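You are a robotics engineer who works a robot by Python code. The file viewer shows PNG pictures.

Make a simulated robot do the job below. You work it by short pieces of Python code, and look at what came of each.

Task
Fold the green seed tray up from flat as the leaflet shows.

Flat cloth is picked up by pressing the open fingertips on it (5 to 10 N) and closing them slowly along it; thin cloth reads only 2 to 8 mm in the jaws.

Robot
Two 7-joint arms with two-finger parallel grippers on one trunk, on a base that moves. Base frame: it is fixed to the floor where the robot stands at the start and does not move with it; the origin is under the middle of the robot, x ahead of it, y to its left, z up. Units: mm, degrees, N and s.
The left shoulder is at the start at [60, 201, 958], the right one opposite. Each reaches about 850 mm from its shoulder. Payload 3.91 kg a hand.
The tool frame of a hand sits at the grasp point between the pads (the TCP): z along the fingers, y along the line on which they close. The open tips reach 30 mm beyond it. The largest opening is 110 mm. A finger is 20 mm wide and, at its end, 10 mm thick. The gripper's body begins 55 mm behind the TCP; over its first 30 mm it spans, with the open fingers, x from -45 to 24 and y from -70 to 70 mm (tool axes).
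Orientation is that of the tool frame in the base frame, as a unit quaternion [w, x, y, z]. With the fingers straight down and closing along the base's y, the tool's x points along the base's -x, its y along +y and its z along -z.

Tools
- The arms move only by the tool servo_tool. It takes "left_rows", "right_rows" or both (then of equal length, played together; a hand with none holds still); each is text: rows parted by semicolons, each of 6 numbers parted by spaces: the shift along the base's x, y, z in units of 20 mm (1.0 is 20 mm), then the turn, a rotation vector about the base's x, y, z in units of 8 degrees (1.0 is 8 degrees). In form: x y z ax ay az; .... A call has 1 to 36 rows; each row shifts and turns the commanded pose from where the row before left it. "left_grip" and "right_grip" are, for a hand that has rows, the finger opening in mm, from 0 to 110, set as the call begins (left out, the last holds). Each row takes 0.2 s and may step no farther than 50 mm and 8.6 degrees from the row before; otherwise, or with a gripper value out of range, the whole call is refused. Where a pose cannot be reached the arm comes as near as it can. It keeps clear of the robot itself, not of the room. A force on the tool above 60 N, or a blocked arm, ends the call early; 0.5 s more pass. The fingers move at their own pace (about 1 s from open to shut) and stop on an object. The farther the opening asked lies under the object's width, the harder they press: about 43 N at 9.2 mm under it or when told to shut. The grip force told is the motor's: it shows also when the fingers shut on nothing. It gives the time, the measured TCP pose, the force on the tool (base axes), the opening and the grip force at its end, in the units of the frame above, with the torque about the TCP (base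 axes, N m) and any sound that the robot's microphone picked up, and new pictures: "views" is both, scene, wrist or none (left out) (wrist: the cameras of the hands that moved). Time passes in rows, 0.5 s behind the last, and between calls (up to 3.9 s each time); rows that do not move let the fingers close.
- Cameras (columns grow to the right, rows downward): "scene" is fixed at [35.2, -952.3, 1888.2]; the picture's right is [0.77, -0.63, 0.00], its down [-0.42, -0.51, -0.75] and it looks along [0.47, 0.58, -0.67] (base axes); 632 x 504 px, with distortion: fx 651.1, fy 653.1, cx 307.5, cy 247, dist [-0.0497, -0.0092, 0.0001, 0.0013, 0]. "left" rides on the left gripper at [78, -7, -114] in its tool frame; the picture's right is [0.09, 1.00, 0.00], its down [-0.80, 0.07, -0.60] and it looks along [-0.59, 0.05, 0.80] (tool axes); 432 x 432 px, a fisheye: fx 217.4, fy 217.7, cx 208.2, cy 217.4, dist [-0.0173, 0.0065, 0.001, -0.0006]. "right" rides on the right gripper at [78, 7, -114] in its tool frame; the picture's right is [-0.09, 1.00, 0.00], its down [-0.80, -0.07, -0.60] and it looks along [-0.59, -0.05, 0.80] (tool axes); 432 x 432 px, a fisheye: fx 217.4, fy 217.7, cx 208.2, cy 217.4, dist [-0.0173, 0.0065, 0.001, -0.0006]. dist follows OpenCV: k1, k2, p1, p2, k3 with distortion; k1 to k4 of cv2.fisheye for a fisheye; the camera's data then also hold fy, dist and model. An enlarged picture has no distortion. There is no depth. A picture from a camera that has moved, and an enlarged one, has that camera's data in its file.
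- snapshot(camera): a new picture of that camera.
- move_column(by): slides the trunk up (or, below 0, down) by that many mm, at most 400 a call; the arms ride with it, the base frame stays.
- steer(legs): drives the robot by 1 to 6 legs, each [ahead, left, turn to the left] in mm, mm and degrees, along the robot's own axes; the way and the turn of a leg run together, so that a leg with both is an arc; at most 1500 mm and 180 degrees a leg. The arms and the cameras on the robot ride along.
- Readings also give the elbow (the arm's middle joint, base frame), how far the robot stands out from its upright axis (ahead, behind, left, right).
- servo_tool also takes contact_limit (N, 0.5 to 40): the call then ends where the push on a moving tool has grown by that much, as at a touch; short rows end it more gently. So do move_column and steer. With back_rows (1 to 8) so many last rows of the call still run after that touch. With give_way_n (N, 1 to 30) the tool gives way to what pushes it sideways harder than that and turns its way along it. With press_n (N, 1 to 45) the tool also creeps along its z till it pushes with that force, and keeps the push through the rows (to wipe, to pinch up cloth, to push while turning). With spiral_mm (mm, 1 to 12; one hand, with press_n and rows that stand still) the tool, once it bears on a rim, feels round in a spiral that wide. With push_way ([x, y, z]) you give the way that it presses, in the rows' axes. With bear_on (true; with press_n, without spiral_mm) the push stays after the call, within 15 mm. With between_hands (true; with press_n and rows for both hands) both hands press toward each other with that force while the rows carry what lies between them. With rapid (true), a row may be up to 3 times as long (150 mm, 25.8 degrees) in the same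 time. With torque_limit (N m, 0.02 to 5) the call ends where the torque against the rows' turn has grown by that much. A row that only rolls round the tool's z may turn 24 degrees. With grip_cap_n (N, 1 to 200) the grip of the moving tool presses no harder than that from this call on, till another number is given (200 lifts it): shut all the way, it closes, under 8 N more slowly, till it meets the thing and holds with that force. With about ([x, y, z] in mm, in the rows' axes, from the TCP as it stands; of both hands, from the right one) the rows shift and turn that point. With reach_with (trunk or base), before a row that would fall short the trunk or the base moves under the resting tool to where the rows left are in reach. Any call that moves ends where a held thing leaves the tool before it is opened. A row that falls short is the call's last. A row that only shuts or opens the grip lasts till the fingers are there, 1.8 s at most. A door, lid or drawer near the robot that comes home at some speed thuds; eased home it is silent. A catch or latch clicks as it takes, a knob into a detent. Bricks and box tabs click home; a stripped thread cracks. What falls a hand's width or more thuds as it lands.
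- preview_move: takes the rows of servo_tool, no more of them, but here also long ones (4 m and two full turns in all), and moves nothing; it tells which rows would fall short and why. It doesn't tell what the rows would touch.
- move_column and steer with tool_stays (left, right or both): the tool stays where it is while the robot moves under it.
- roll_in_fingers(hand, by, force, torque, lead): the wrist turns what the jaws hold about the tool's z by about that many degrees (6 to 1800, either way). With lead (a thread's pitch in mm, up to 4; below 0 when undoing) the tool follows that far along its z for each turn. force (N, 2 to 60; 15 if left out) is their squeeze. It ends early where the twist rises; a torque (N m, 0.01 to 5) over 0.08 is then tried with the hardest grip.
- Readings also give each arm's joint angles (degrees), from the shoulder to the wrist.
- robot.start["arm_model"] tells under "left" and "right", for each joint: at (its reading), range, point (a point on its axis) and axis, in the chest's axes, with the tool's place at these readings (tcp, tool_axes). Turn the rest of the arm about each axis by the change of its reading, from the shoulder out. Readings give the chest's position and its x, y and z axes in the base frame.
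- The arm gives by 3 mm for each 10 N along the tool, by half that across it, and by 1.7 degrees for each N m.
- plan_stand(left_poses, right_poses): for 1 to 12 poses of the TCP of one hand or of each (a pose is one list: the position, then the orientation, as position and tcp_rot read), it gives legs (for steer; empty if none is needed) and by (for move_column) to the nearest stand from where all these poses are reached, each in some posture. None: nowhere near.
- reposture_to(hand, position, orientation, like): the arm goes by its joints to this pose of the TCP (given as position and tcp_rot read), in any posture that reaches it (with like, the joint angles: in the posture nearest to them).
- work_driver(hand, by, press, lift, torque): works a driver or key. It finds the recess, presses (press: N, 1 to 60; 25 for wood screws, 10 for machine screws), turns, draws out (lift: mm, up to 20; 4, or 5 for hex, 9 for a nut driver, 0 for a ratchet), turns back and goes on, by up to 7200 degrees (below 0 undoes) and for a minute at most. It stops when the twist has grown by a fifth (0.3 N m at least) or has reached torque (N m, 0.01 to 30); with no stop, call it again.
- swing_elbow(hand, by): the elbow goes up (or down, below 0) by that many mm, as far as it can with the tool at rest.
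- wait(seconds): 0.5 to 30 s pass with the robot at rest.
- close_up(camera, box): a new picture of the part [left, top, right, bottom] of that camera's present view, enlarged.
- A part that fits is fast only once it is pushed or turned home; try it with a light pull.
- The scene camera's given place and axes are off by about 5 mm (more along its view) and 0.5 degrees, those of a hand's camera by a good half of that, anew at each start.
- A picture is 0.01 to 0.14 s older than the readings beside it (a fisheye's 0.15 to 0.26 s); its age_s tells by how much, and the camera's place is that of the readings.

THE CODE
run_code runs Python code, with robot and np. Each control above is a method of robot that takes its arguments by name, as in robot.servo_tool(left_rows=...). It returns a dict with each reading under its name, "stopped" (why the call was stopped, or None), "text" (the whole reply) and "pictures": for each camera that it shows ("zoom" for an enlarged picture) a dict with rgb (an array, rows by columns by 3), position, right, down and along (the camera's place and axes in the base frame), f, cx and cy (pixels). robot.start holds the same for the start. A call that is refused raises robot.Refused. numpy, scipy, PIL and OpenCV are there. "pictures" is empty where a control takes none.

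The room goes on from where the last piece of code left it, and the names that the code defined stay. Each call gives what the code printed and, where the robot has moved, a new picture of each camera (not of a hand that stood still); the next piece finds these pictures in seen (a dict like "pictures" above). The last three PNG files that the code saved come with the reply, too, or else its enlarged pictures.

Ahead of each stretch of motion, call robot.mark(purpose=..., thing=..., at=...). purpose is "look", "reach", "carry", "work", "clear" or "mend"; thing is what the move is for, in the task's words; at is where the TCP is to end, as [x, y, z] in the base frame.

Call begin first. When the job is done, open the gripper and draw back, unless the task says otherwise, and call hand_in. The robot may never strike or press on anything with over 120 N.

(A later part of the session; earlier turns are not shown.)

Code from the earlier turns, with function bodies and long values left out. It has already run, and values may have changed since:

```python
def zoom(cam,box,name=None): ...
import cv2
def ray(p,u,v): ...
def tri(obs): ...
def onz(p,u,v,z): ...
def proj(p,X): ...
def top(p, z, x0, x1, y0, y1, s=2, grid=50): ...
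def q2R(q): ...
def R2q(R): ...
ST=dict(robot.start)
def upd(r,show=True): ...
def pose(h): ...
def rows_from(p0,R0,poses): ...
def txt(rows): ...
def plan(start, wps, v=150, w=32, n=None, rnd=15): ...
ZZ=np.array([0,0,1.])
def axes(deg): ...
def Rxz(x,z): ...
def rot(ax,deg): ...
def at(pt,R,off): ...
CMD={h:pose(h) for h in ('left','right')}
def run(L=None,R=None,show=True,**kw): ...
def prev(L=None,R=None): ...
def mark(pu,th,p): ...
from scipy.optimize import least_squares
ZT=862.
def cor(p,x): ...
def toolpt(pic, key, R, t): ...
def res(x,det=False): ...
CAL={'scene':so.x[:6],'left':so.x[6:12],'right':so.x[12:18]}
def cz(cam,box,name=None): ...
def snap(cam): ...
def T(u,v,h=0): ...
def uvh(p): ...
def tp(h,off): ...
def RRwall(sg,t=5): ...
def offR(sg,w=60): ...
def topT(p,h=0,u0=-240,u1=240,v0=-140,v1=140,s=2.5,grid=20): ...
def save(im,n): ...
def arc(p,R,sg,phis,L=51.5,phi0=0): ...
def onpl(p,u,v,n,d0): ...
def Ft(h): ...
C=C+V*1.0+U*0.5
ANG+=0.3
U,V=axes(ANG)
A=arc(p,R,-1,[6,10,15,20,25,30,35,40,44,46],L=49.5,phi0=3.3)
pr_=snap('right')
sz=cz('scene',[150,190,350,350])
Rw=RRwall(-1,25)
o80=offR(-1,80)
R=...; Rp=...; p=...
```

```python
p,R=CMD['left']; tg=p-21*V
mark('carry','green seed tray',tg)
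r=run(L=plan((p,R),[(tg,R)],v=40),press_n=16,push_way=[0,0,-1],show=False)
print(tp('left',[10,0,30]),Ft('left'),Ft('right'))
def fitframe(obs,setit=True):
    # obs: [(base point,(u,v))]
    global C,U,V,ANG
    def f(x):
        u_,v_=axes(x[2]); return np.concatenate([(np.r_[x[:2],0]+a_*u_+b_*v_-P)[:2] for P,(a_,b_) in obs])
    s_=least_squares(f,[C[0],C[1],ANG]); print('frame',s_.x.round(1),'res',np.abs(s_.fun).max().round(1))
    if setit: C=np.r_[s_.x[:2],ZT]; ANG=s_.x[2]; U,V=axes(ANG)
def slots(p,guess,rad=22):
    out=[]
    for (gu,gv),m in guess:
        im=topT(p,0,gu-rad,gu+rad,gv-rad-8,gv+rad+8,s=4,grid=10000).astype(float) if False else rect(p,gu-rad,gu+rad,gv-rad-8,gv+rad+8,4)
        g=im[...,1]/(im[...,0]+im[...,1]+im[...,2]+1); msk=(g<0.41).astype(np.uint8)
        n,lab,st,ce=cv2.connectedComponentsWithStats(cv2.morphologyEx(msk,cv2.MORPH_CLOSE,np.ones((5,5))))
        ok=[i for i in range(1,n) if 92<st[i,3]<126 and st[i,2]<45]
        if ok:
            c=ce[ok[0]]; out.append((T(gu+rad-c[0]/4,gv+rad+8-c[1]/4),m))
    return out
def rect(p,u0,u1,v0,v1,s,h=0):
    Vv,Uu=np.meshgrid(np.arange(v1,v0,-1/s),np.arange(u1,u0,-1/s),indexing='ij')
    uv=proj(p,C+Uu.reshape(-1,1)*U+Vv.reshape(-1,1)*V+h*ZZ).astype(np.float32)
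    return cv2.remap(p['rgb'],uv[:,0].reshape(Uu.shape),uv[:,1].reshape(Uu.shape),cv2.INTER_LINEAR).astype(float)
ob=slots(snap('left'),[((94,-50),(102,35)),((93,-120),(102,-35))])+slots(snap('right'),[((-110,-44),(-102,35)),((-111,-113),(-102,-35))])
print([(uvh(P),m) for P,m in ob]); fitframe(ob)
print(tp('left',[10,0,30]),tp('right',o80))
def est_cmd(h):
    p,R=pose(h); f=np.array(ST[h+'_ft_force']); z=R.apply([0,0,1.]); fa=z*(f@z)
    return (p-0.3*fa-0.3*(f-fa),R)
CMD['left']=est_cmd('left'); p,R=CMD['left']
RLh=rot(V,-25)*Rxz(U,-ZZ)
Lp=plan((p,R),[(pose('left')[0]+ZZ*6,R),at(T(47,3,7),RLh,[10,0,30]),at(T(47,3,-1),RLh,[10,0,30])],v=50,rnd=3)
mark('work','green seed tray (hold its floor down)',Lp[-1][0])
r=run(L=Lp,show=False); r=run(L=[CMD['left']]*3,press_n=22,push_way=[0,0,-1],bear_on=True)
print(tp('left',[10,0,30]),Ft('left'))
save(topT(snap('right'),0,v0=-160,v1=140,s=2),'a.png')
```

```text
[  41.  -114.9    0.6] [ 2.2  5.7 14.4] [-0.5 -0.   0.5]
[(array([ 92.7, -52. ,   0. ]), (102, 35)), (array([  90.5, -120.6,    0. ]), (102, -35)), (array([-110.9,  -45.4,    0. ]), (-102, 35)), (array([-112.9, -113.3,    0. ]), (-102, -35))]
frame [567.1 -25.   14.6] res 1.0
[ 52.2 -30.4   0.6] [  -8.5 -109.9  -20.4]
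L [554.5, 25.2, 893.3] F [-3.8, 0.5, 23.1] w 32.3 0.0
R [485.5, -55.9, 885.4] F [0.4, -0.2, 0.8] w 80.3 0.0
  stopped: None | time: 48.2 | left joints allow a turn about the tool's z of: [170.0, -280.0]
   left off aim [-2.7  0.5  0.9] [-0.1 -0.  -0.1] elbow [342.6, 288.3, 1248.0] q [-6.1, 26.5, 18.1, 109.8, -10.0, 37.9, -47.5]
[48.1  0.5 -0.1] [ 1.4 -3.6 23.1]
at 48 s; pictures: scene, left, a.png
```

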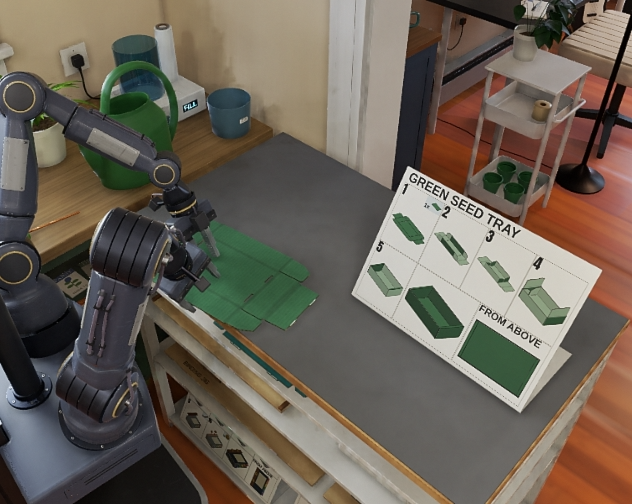

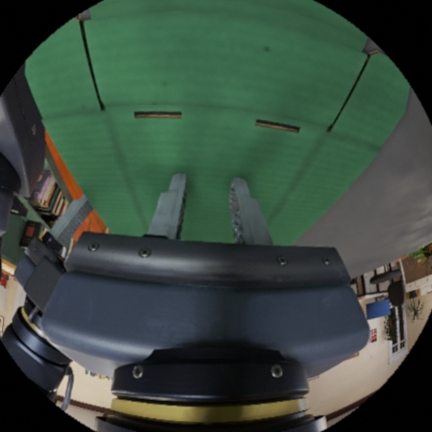

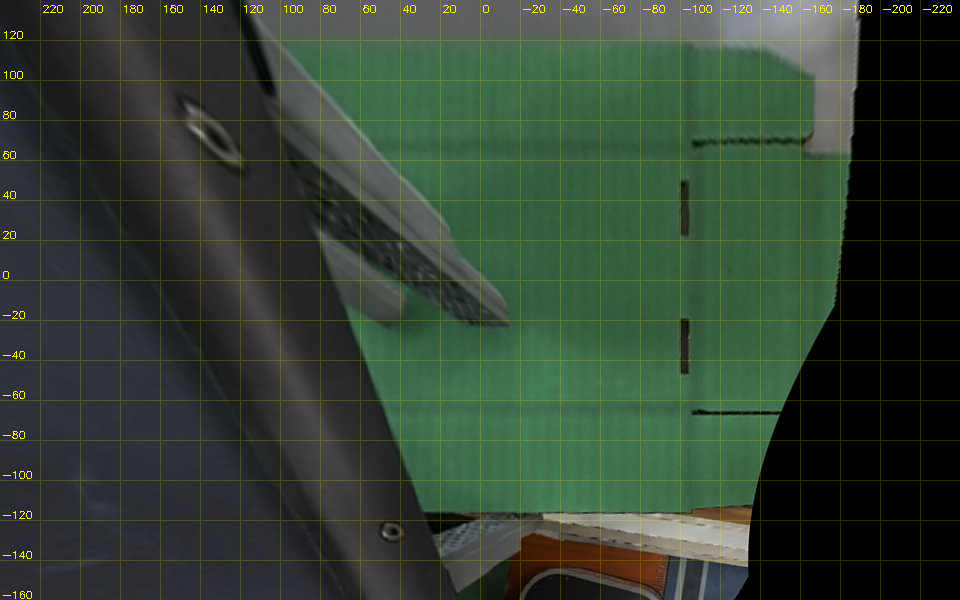

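```python
def wallpose(sg,u,phi,lean,s=16,w=80,hv=66.3,L=51.5,Rf=None):
    f=np.radians(phi); R=RRwall(sg,lean)
    pt=T(u,sg*(hv+L*np.cos(f)+1.5*np.sin(f)),-1.5+L*np.sin(f)-1.5*np.cos(f))
    return at(pt,R,[0,-sg*w/2,30-s])
CMD['right']=pose('right')
A=[wallpose(-1,-9,f,25,s=17) for f in (1,5,10,15,20,20,20)]
mark('work','near long wall of the green seed tray',wallpose(-1,-9,90,0)[0])
r=run(R=A,show=False); print(tp('right',o80),Ft('right'),Ft('left'),r['stopped'])
save(snap('right')['rgb'],'a.png')
if np.linalg.norm(Ft('right'))<15:
    A=[wallpose(-1,-9,f,np.interp(f,[30,90],[25,0]),s=17) for f in (25,32,40,48,56,64,72,80,86,90,90,90)]
    r=run(R=A); print(tp('right',o80),Ft('right'),Ft('left'),ST['right_ft_torque'])
sz=cz('scene',[150,200,330,345],'c.png')
```

```text
[  -9.4 -110.6   -1.4] [-0.9 -3.7 -4.5] [ 1.8 -2.8 21.7] None
L [555.8, 25.0, 894.4] F [-1.0, 1.8, 21.5] w 32.3 0.1
R [542.0, -42.1, 926.2] F [-3.2, -0.4, 2.0] w 80.7 2.1
  stopped: None | time: 52.2 | right joints allow a turn about the tool's z of: [170.0, -140.0]
   right off aim [-0.4 -1.3  1.2] [0.1 0.3 0.1] elbow [352.8, -259.8, 1247.7] q [-15.2, 29.7, 20.8, 99.0, -28.4, 67.9, -55.8]
[-10.2 -68.7  34.4] [ 0.4 -3.2  2. ] [ 2.  -0.5 21.5] [0.0, 0.13, -0.02]
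at 52 s; pictures: scene, right, a.png, c.png
```

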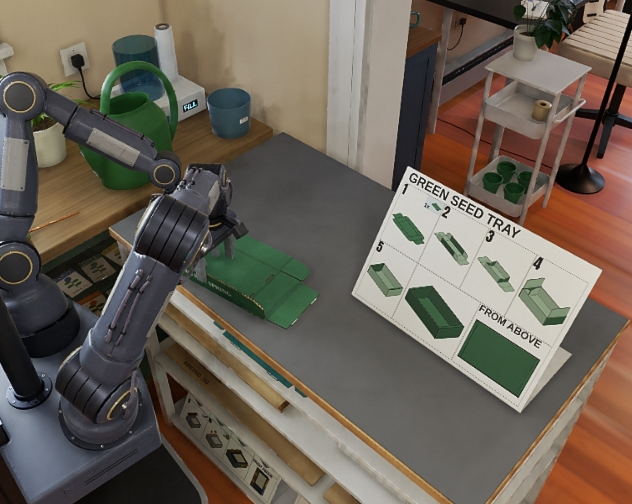

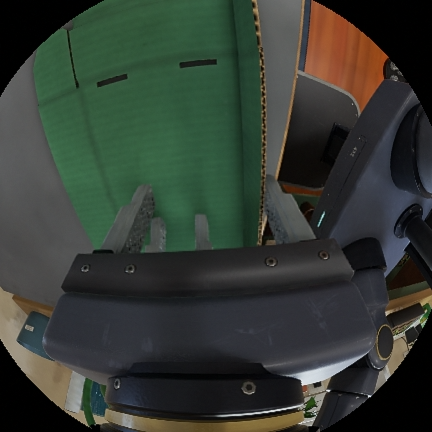

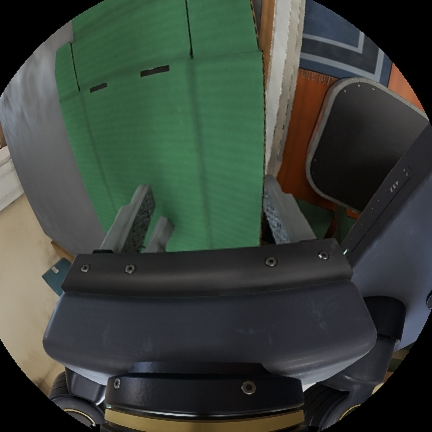

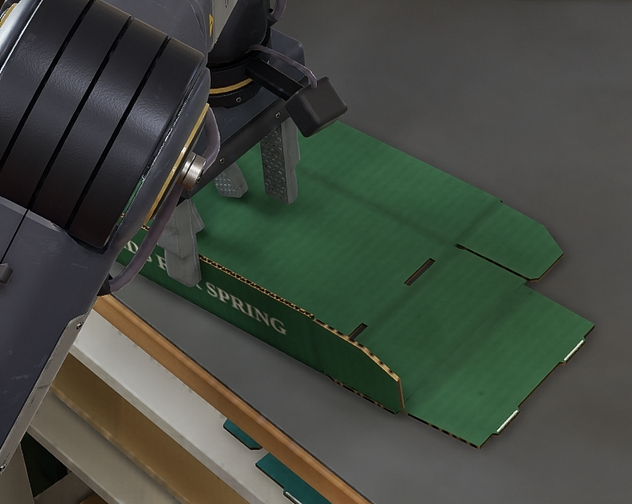

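```python
def overpose(sg,u,al,r_=35.5,w=80,lean=0):
    a_=np.radians(al); return at(T(u,sg*(66.3-r_*np.sin(a_)+1.5*np.cos(a_)),-1.5+r_*np.cos(a_)+1.5*np.sin(a_)),RRwall(sg,lean),[0,-sg*w/2,30])
A=[overpose(-1,-9,a_) for a_ in (6,14,22,28,32,32)]
r=run(R=A,show=False); print(tp('right',o80),Ft('right'),Ft('left'))
pa=snap('right')
A=[overpose(-1,-9,a_) for a_ in (26,16,6,-4,-9)]
r=run(R=A); print(tp('right',o80),Ft('right'),Ft('left'))
def model(wn=0,wf=0,ears=(0,0,0,0),eL=(0,0,0),eR=(0,0,0)):
    # ears: nl,nr,fl,fr ; returns polylines in (u,v,h)
    out=[np.array([[107.5,67,0],[-107.5,67,0],[-107.5,-67,0],[107.5,-67,0],[107.5,67,0.]])]
    for sg,w_,es in ((-1,wn,ears[:2]),(1,wf,ears[2:])):
        f=np.radians(w_); o=np.array([0,sg*66.5,-1.5]); d=np.array([0,sg*np.cos(f),np.sin(f)]); n=np.array([0,-sg*np.sin(f),np.cos(f)]); eu=np.array([1.,0,0])
        out.append(np.array([o+105*eu,o+105*eu+52*d,o-105*eu+52*d,o-105*eu]))
        for su,e in zip((1,-1),es):
            e=np.radians(e); t=su*eu*np.cos(e)+n*np.sin(e); b_=o+su*105*eu
            out.append(np.array([b_+x*t+y*d for x,y in ((0,3),(58,3),(62,7),(62,35),(37,48),(0,50))]))
    for su,e in ((1,eL),(-1,eR)):
        o=np.array([su*108,0,-1.5]); f=0; ev=np.array([0,1.,0])
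        for a_,l,w0,w1 in zip(e,(54,6.5,50),(68,64,64),(68,64,60.5)):
            f+=np.radians(a_); o2=o+l*np.array([su*np.cos(f),0,np.sin(f)]); out.append(np.array([o+w0*ev,o2+w1*ev,o2-w1*ev,o-w0*ev])); o=o2
    return out
def overlay(p,M,k=2):
    im=cv2.resize(p['rgb'],None,fx=k,fy=k,interpolation=cv2.INTER_CUBIC); ov=im.copy()
    for L_ in M:
        pts=np.concatenate([np.linspace(a_,b_,12) for a_,b_ in zip(L_,L_[1:])]); X=C+pts[:,:1]*U+pts[:,1:2]*V+pts[:,2:]*ZZ
        X=X[(X-p['position'])@p['along']>5]
        if len(X)>1: cv2.polylines(ov,[np.clip(((proj(p,X)+0.5)*k-0.5)*16,-1e6,1e6).astype(np.int32)],False,(255,60,255),1,cv2.LINE_AA,4)
    return cv2.addWeighted(im,0.4,ov,0.6,0)
save(np.hstack([overlay(pa,model(wn=120),1.6),overlay(snap('right'),model(wn=90),1.6)]),'a.png'); save(overlay(snap('left'),model(wn=90)),'b.png'); save(overlay(cz('scene',[150,200,330,345]),model(wn=90),1.6),'c.png')
```

```text
[-10.1 -50.1  31.7] [ 1.6 -4.4  4.4] [ 1.7  0.2 22.2]
L [555.8, 24.9, 894.4] F [-1.1, 1.4, 21.3] w 32.3 0.1
R [536.2, -41.6, 927.3] F [-0.9, 1.0, -1.1] w 80.6 0.8
  stopped: None | time: 55.2 | right joints allow a turn about the tool's z of: [170.0, -150.0]
   right off aim [-0.9  0.6  2. ] [0.2 0.1 0.1] elbow [350.1, -266.2, 1251.5] q [-15.3, 28.7, 20.9, 100.2, -28.4, 67.5, -55.4]
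[ -8.2 -74.1  35.3] [ 1.2 -0.6 -1.1] [ 1.6 -0.7 21.3]
at 55 s; pictures: scene, right, a.png, b.png, c.png
```

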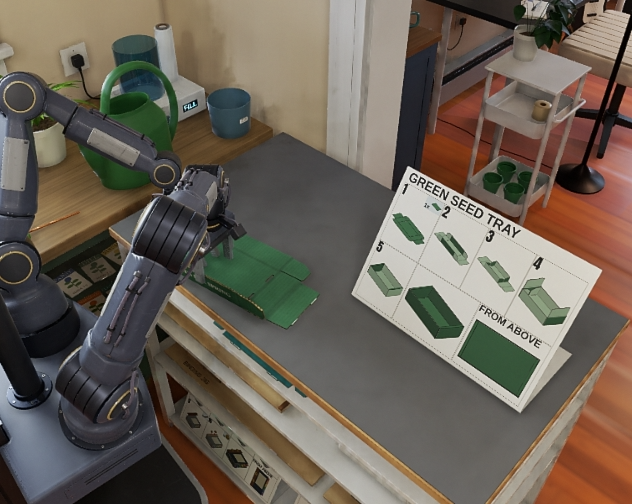

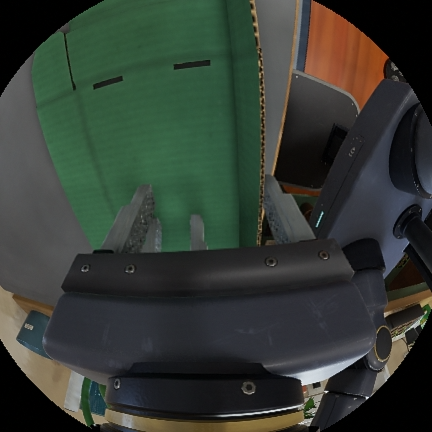

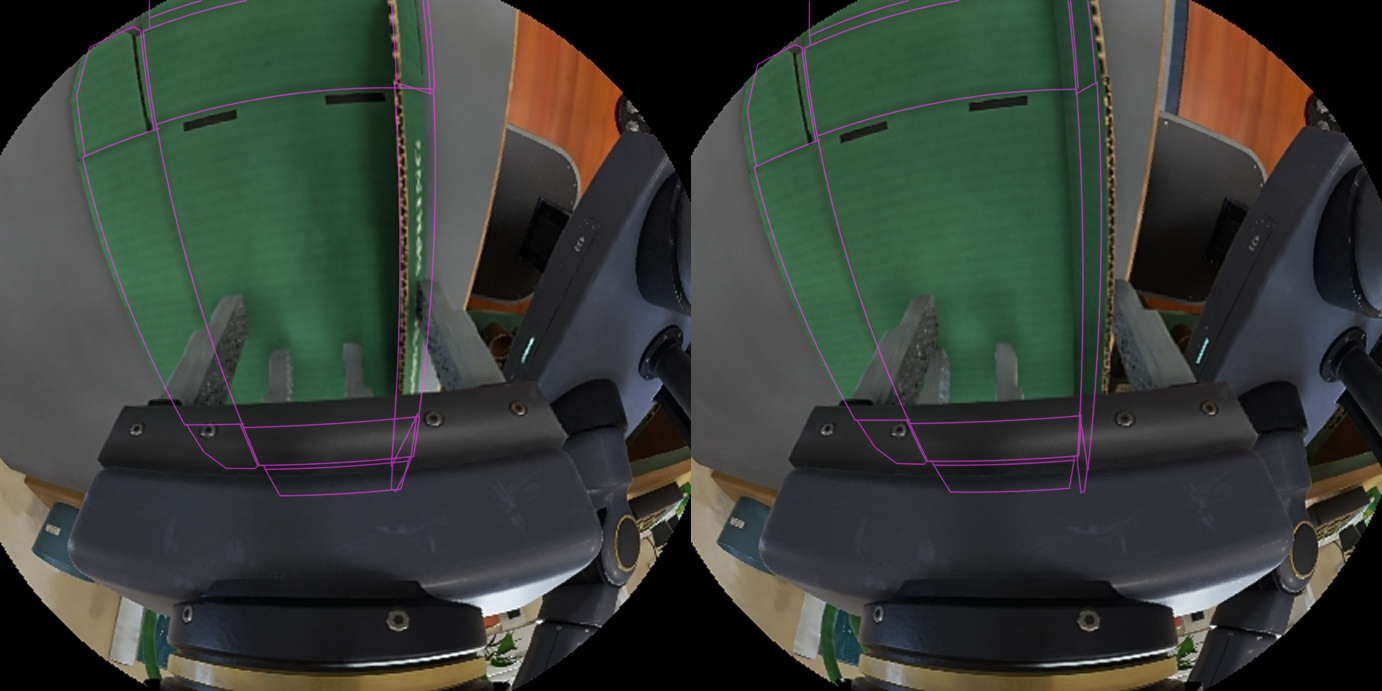

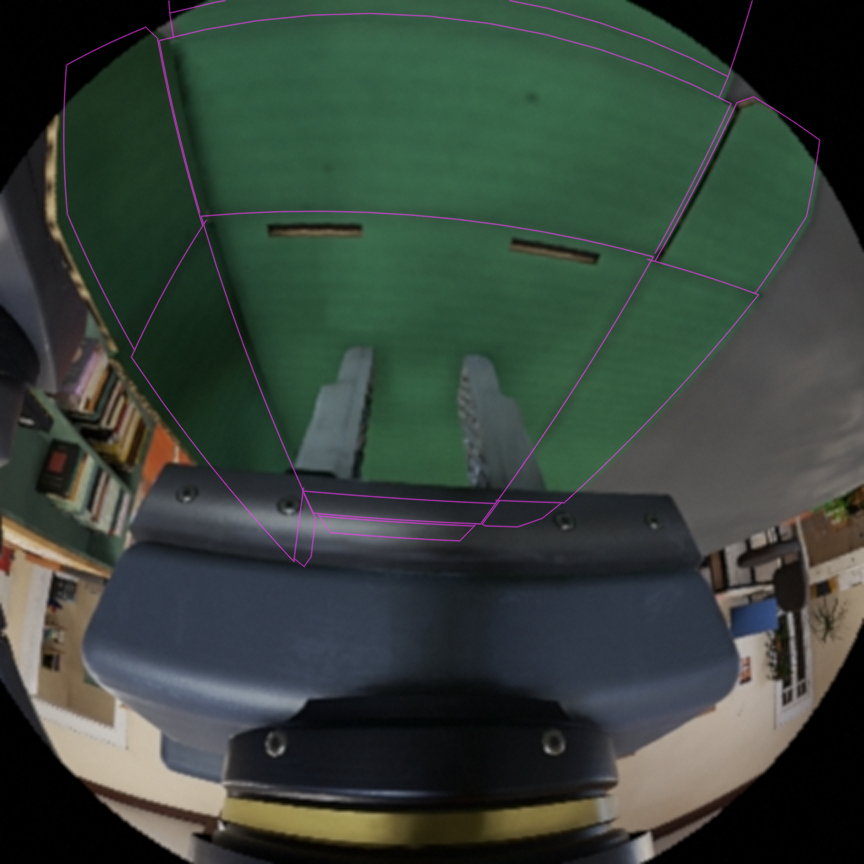

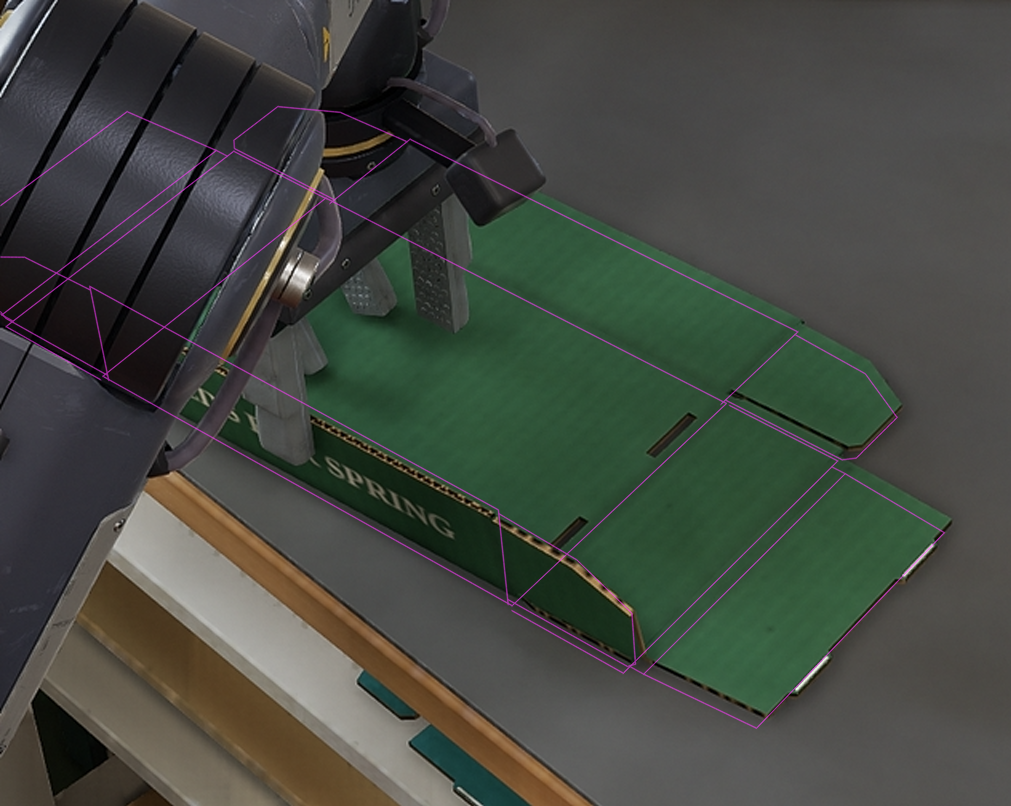

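```python
def refit(cams=('left','right'),setit=True):
    ob=[]
    for c_ in cams:
        su=1 if c_=='left' else -1
        ob+=slots(snap(c_),[((su*102,35),(su*102,35)),((su*102,-35),(su*102,-35))],rad=14)
    print([(uvh(P)[:2],m) for P,m in ob])
    if len(ob)>=2: fitframe(ob,setit)
refit()
r=run(L=[CMD['left']]*3,left_grip=12,press_n=20,push_way=[0,0,-1],bear_on=True,show=False); print(tp('left',[10,0,30]),Ft('left'),ST['left_gripper_width'])
A=[overpose(-1,-9,a_,r_=37) for a_ in (0,12,24,35,44,51,55,55,55)]
mark('work','near long wall of the green seed tray',A[-1][0])
if prev(None,A):
    r=run(R=A,show=False); print(tp('right',o80),Ft('right'),Ft('left'),r['stopped'])
    pa=snap('right')
    A=[overpose(-1,-9,a_,r_=37) for a_ in (48,36,22,8,-4,-9)]
    r=run(R=A); print(tp('right',o80),Ft('right'),Ft('left'))
    refit()
    save(np.hstack([overlay(pa,model(wn=143),1.6),overlay(snap('right'),model(wn=90),1.6)]),'a.png'); save(overlay(snap('left'),model(wn=90)),'b.png'); save(overlay(cz('scene',[150,200,330,345]),model(wn=90),1.6),'c.png')
```

```text
[(array([101.3,  36. ]), (102, 35)), (array([100.7, -32.6]), (102, -35)), (array([-101.4,   38.5]), (-102, 35)), (array([-102.4,  -29.8]), (-102, -35))]
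frame [570.1 -24.7  15.3] res 1.0
[48.5 -1.   1. ] [ 2.4 -1.1 20. ] 12.6
every row is in reach
[ -9.4 -38.5  24.1] [-1.2 -6.1  8.7] [ 3.1 -0.6 19.7] None
L [555.5, 25.2, 894.4] F [-2.2, 2.6, 19.4] w 12.6 3.0
R [540.8, -41.3, 927.6] F [0.2, 0.1, -0.2] w 80.2 0.8
  stopped: None | time: 60.1 | right joints allow a turn about the tool's z of: [170.0, -140.0]
   right off aim [0.7 1.  0.8] [ 0.1 -0.1 -0. ] elbow [349.8, -261.7, 1248.4] q [-15.2, 29.1, 20.8, 99.5, -28.4, 67.8, -56.2]
[ -8.2 -72.6  35.5] [ 0.   0.2 -0.2] [ 3.1 -1.4 19.4]
[(array([102.1,  35.4]), (102, 35)), (array([101.9, -32.4]), (102, -35)), (array([-102. ,   35.8]), (-102, 35)), (array([-102.1,  -33.2]), (-102, -35))]
frame [571.5 -24.4  15.3] res 1.1
at 60 s; pictures: scene, right, left, a.png, b.png, c.png
```

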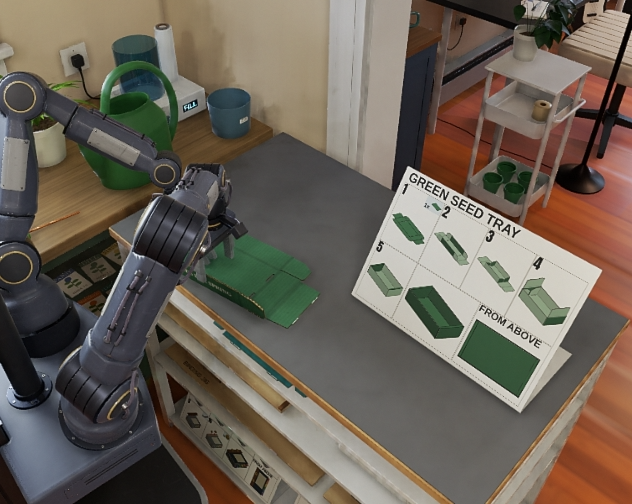

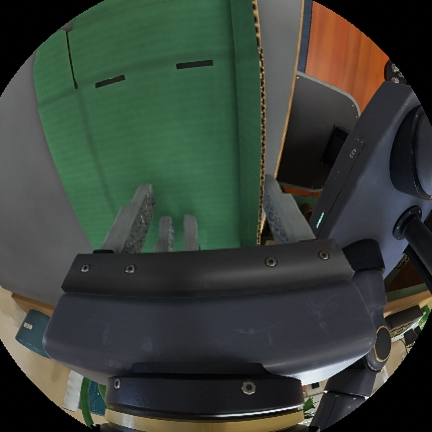

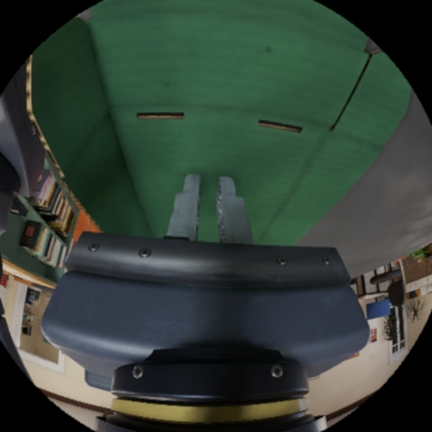

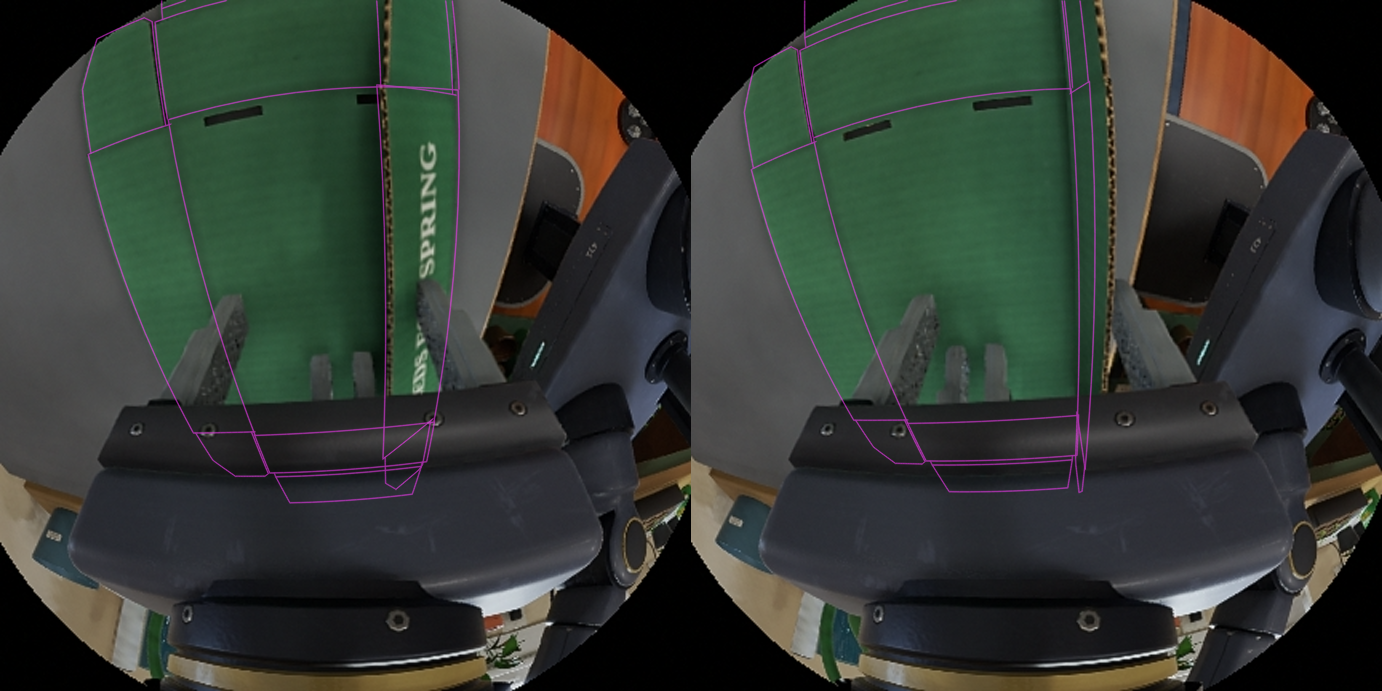

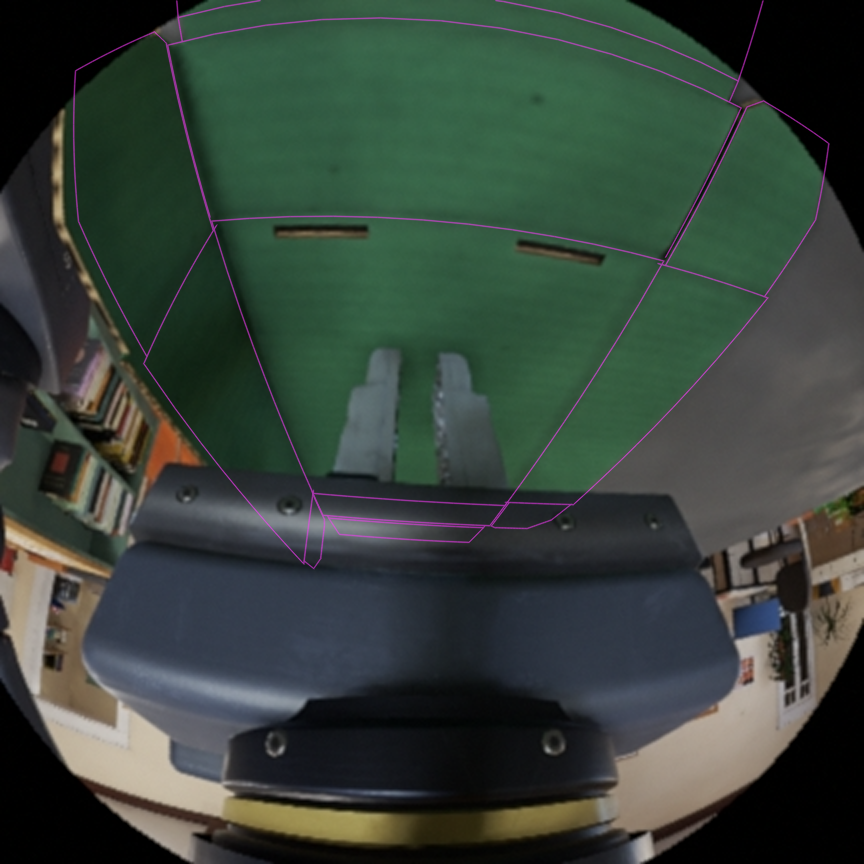

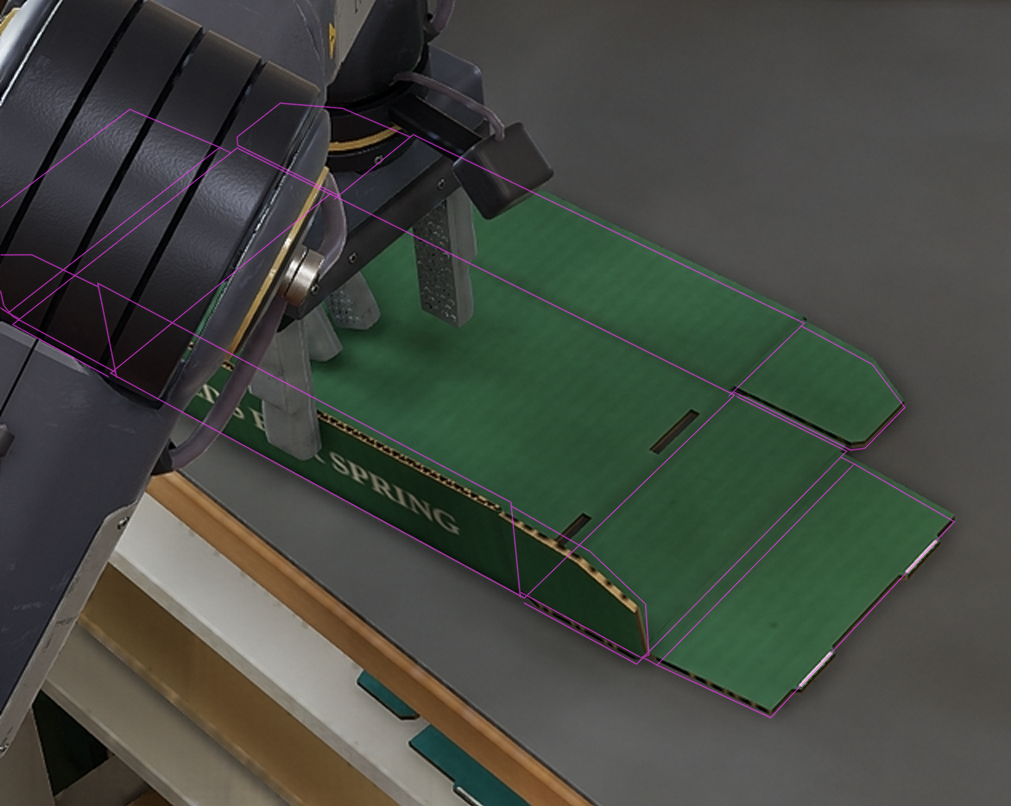

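```python
e0=cz('right',[225,160,315,255]); save(cv2.resize(e0['rgb'],None,fx=2,fy=2),'a.png'); _=cz('scene',[185,250,235,295],'b.png'); print(r['text'])
```

```text
time: 60.1
left_position: [555.5, 25.2, 894.4]
left_tcp_rot: [0.171, 0.598, 0.771, -0.133]
left_ft_force: [-2.2, 2.6, 19.4]
left_still pressing with: 20
left_ft_torque: [0.0, 0.04, 0.0]
left_gripper_width: 12.6
left_gripper_force: 3.0
left_joint angles: [-6.0, 26.6, 18.1, 109.7, -9.9, 38.1, -47.5]
left_elbow: [340.6, 290.1, 1246.7]
right_position: [540.8, -41.3, 927.6]
right_tcp_rot: [-0.001, 0.795, -0.607, 0.0]
right_ft_force: [0.2, 0.1, -0.2]
right_ft_torque: [0.01, -0.02, 0.05]
right_gripper_width: 80.2
right_gripper_force: 0.8
right_joint angles: [-15.2, 29.1, 20.8, 99.5, -28.4, 67.8, -56.2]
right_elbow: [349.8, -261.7, 1248.4]
right joints allow a turn about the tool's z of: [170.0, -140.0]
trunk travel left (down, up): [-402.0, 188.0]
robot x, y, heading: [130.6, -2.4, 0.2]
stands out: [478.0, 287.0, 363.0, 333.0]
chest position: [131.7, 0.5, 957.1]
chest axes: [[1.0, 0.0014, -0.0006], [-0.0014, 1.0, -0.0002], [0.0006, 0.0002, 1.0]]
at 60 s; pictures: a.png, b.png
```

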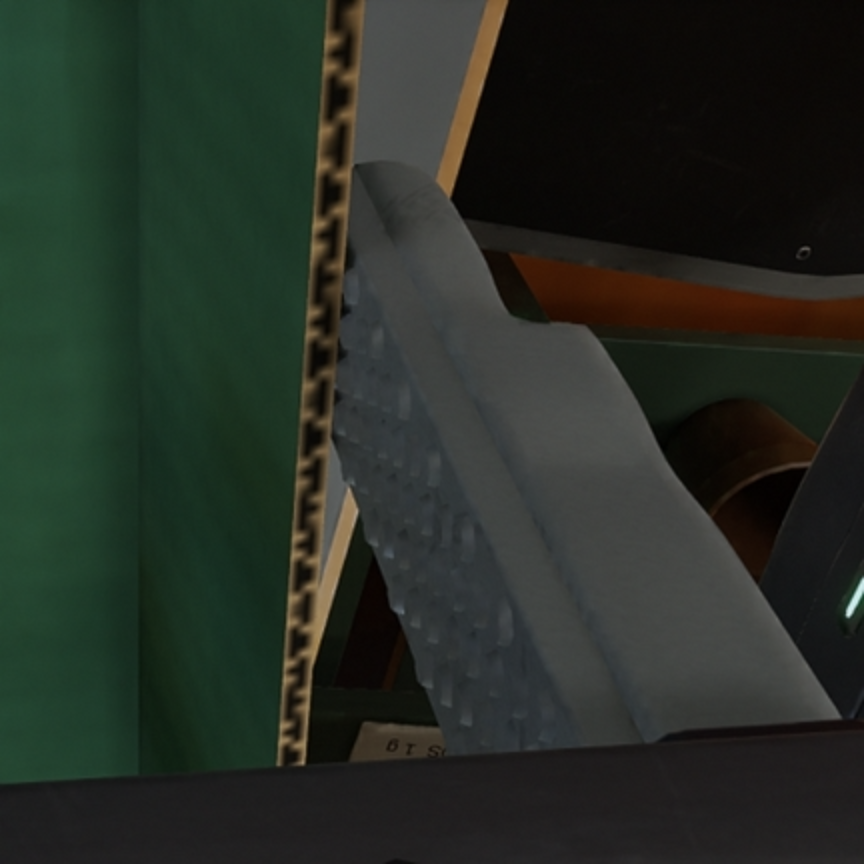

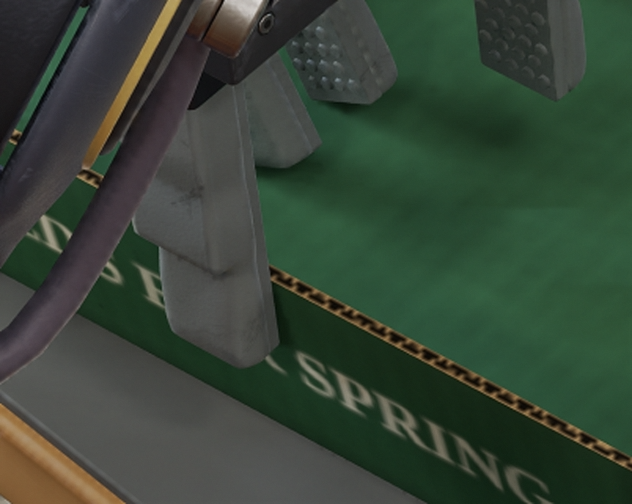

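```python
Rg=RRwall(-1,6)
G=at(T(-5,-66.5-25*np.tan(np.radians(6)),23.5),Rg,[0,0,30])
G=(G[0]-np.array([0.7,1,0.8]),Rg)
Rp=plan(CMD['right'],[G],n=5)+[G]*3
mark('reach','long wall of the green seed tray',G[0])
r=run(R=Rp,right_grip=0,grip_cap_n=20); print(Ft('right'))
CMD['left']=est_cmd('left'); p,R=CMD['left']
Rpark=rot(V,-12)*Rxz(U,-ZZ)
Lp=plan((p,R),[(p+ZZ*45+U*10,R),at([505,205,955],Rpark,[10,0,30])],v=160)
C2=np.array([568.,0,ZT]); dA=-(180+ANG-6.1)
g0=CMD['right']; tip0=g0[0]+Rg.apply([0,0,30])
def turnpose(s,lift,lean):
    Q=rot(ZZ,dA*s); return at(C+(C2-C)*s+Q.apply(tip0-C)+lift*ZZ,Q*RRwall(-1,lean),[0,0,30])
ss=np.cumsum([0.15,0.5]+[1]*23+[0.5,0.15]); ss/=ss[-1]
TP=[turnpose(0,5,8)]+[turnpose(s,12,10) for s in ss]+[turnpose(1,6,8),turnpose(1,0.5,6)]
prev(Lp,[g0]*len(Lp)+TP[::2]+TP[-1:])
```

```text
L [555.5, 25.2, 894.4] F [-1.9, 2.2, 19.9] w 12.6 3.2
R [502.6, -50.0, 913.8] F [-0.3, 0.7, 0.2] w 48.4 0.0
  stopped: None | time: 62.2 | right joints allow a turn about the tool's z of: [310.0, -150.0]
   right off aim [ 0.2 -0.7 -0.7] [ 0.3  0.1 -0.1] elbow [314.0, -276.6, 1265.4] q [-16.0, 22.2, 21.0, 112.1, -31.0, 57.7, -50.7]
[ 0.8 -0.1  0.2]
every row is in reach
at 62 s; pictures: scene, right
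```

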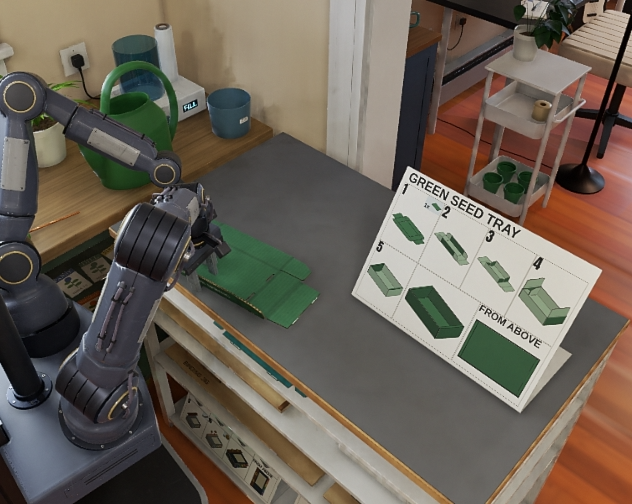

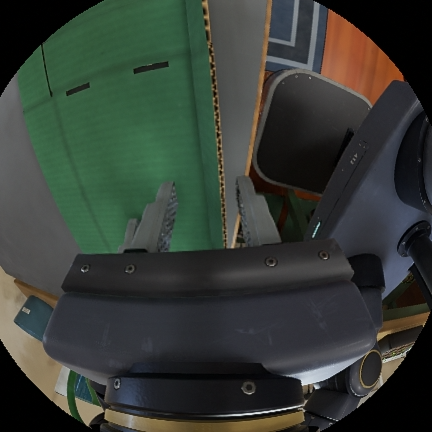

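```python
pa=cor(seen['right'],CAL['right'])
def wallangle(p,u,v,sg):
    o,d=ray(p,u,v); best=None
    for w_ in np.arange(0,160,0.5):
        f=np.radians(w_); P=T(0,sg*(66.5+52*np.cos(f)),-1.5+52*np.sin(f)); n=np.cross(d,U); e=abs((P-o)@n)/np.linalg.norm(n)
        if best is None or e<best[1]: best=(w_,e)
    return best
print(wallangle(pa,214,80,-1),wallangle(pa,221,170,-1),wallangle(pa,224,235,-1))
r=upd(robot.wait(seconds=0.5))
save(np.hstack([overlay(pa,model(wn=84),1.6),overlay(snap('right'),model(wn=84),1.6)]),'a.png')
```

```text
(np.float64(71.5), np.float64(0.009221269054260616)) (np.float64(71.5), np.float64(0.06369706915112025)) (np.float64(72.0), np.float64(0.01910170050180088))
L [555.6, 25.2, 894.4] F [-2.9, 2.1, 21.0] w 12.6 2.6
R [504.6, -49.8, 915.0] F [2.5, 0.5, 0.6] w 1.8 42.6
  stopped: None | time: 64.8
at 65 s; pictures: scene, right, a.png
```

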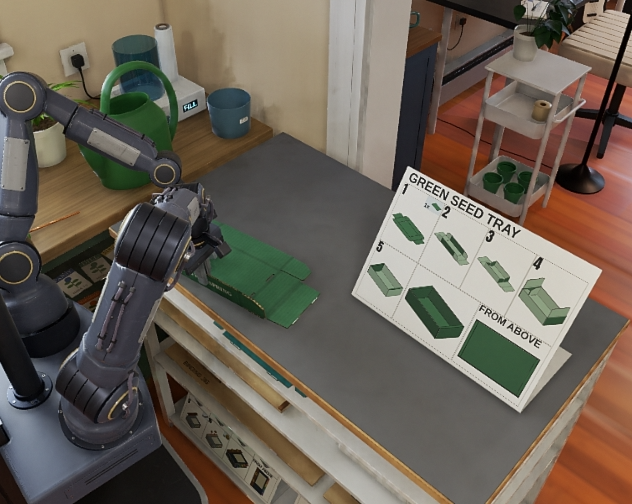

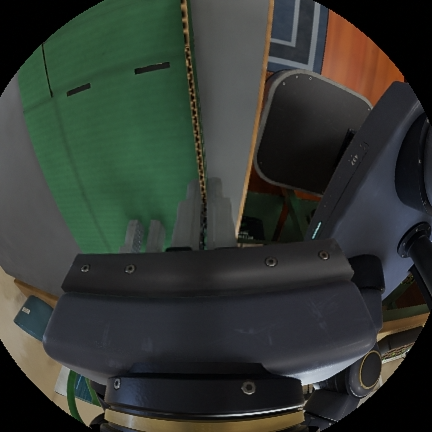

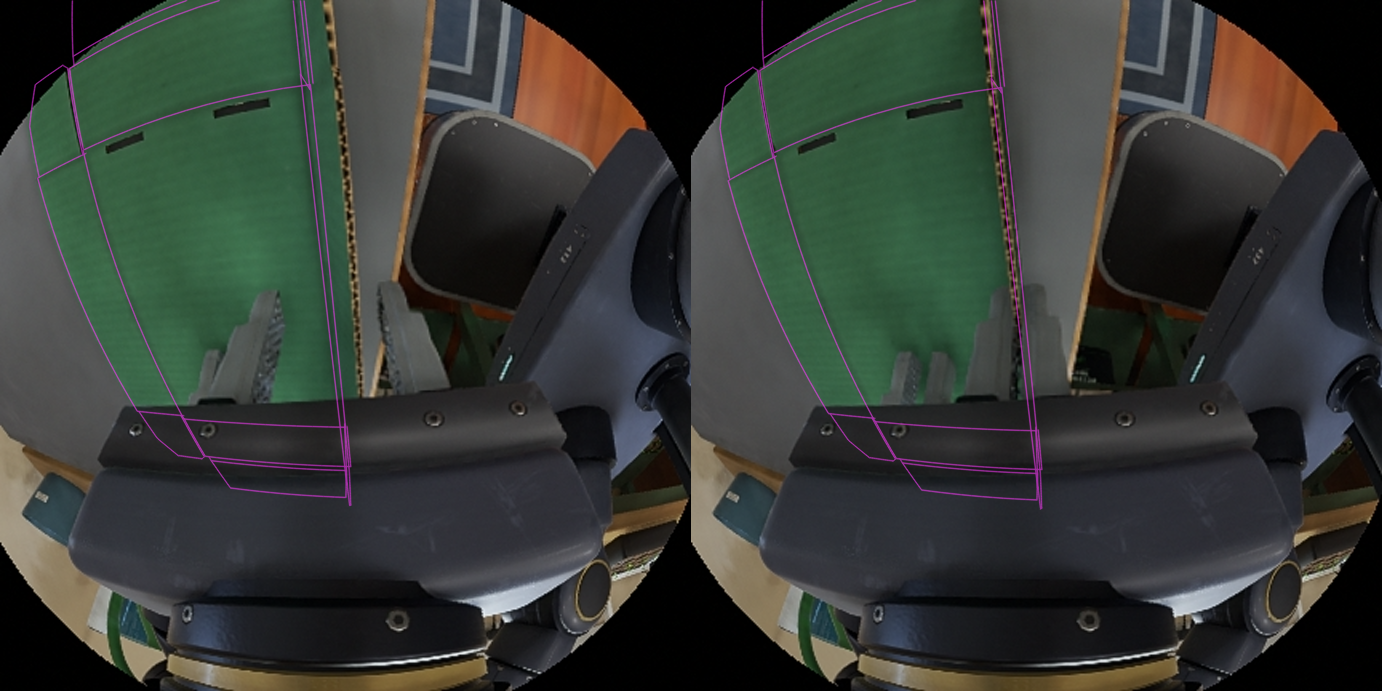

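```python
cr=T(-5,-66.5,-1.5); offc=Rg.inv().apply(cr-g0[0]); print(offc)
def turnpose(s,lift,lean):
    Q=rot(ZZ,dA*s); return at(C+(C2-C)*s+Q.apply(cr-C)+lift*ZZ,Q*RRwall(-1,lean),offc)
TP=[turnpose(0,4,12),turnpose(0,9,18)]+[turnpose(s,13,21) for s in ss]+[turnpose(1,7,20),turnpose(1,1,18)]
if prev(Lp,[g0]*len(Lp)+TP[::2]+TP[-1:]):
    mark('clear','green seed tray',Lp[-1][0]); r=run(L=Lp,left_grip=24)
    mark('carry','green seed tray',TP[-1][0]); r=run(R=TP)
C=C2.copy(); ANG=6.1; U,V=axes(ANG)
sz=cz('scene',[140,190,340,350]); save(overlay(sz,model(wf=72),1.6),'c.png'); save(np.hstack([overlay(snap('left'),model(wf=72),1.6),overlay(snap('right'),model(wf=72),1.6)]),'a.png')
```

```text
[-0.78027259 -1.01718947 54.44021129]
every row is in reach
L [506.4, 202.4, 981.9] F [0.3, -0.1, -0.1] w 23.8 0.1
R [503.4, -49.8, 915.1] F [0.2, -0.2, 0.3] w 2.4 22.9
  stopped: None | time: 67.7 | left joints allow a turn about the tool's z of: [110.0, -230.0]
   left off aim [ 0.5  0.8 -4.5] [0.2 0.7 0. ] elbow [207.1, 318.5, 1273.8] q [5.9, 2.8, 13.6, 108.2, -10.4, 68.1, -63.7]
L [506.4, 202.6, 981.7] F [0.0, -0.1, -0.7] w 23.8 0.1
R [651.2, 15.6, 914.4] F [-0.2, -0.3, 0.0] w 2.4 22.3
  stopped: None | time: 74.6 | right joints allow a turn about the tool's z of: [70.0, -310.0]
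   right off aim [0.  0.9 1.4] [-0.2  0.2  0.2] elbow [442.4, -119.3, 1168.6] q [-30.8, 59.6, -10.5, 50.6, -3.0, 96.0, 111.0]
at 75 s; pictures: scene, right, left, c.png, a.png
```

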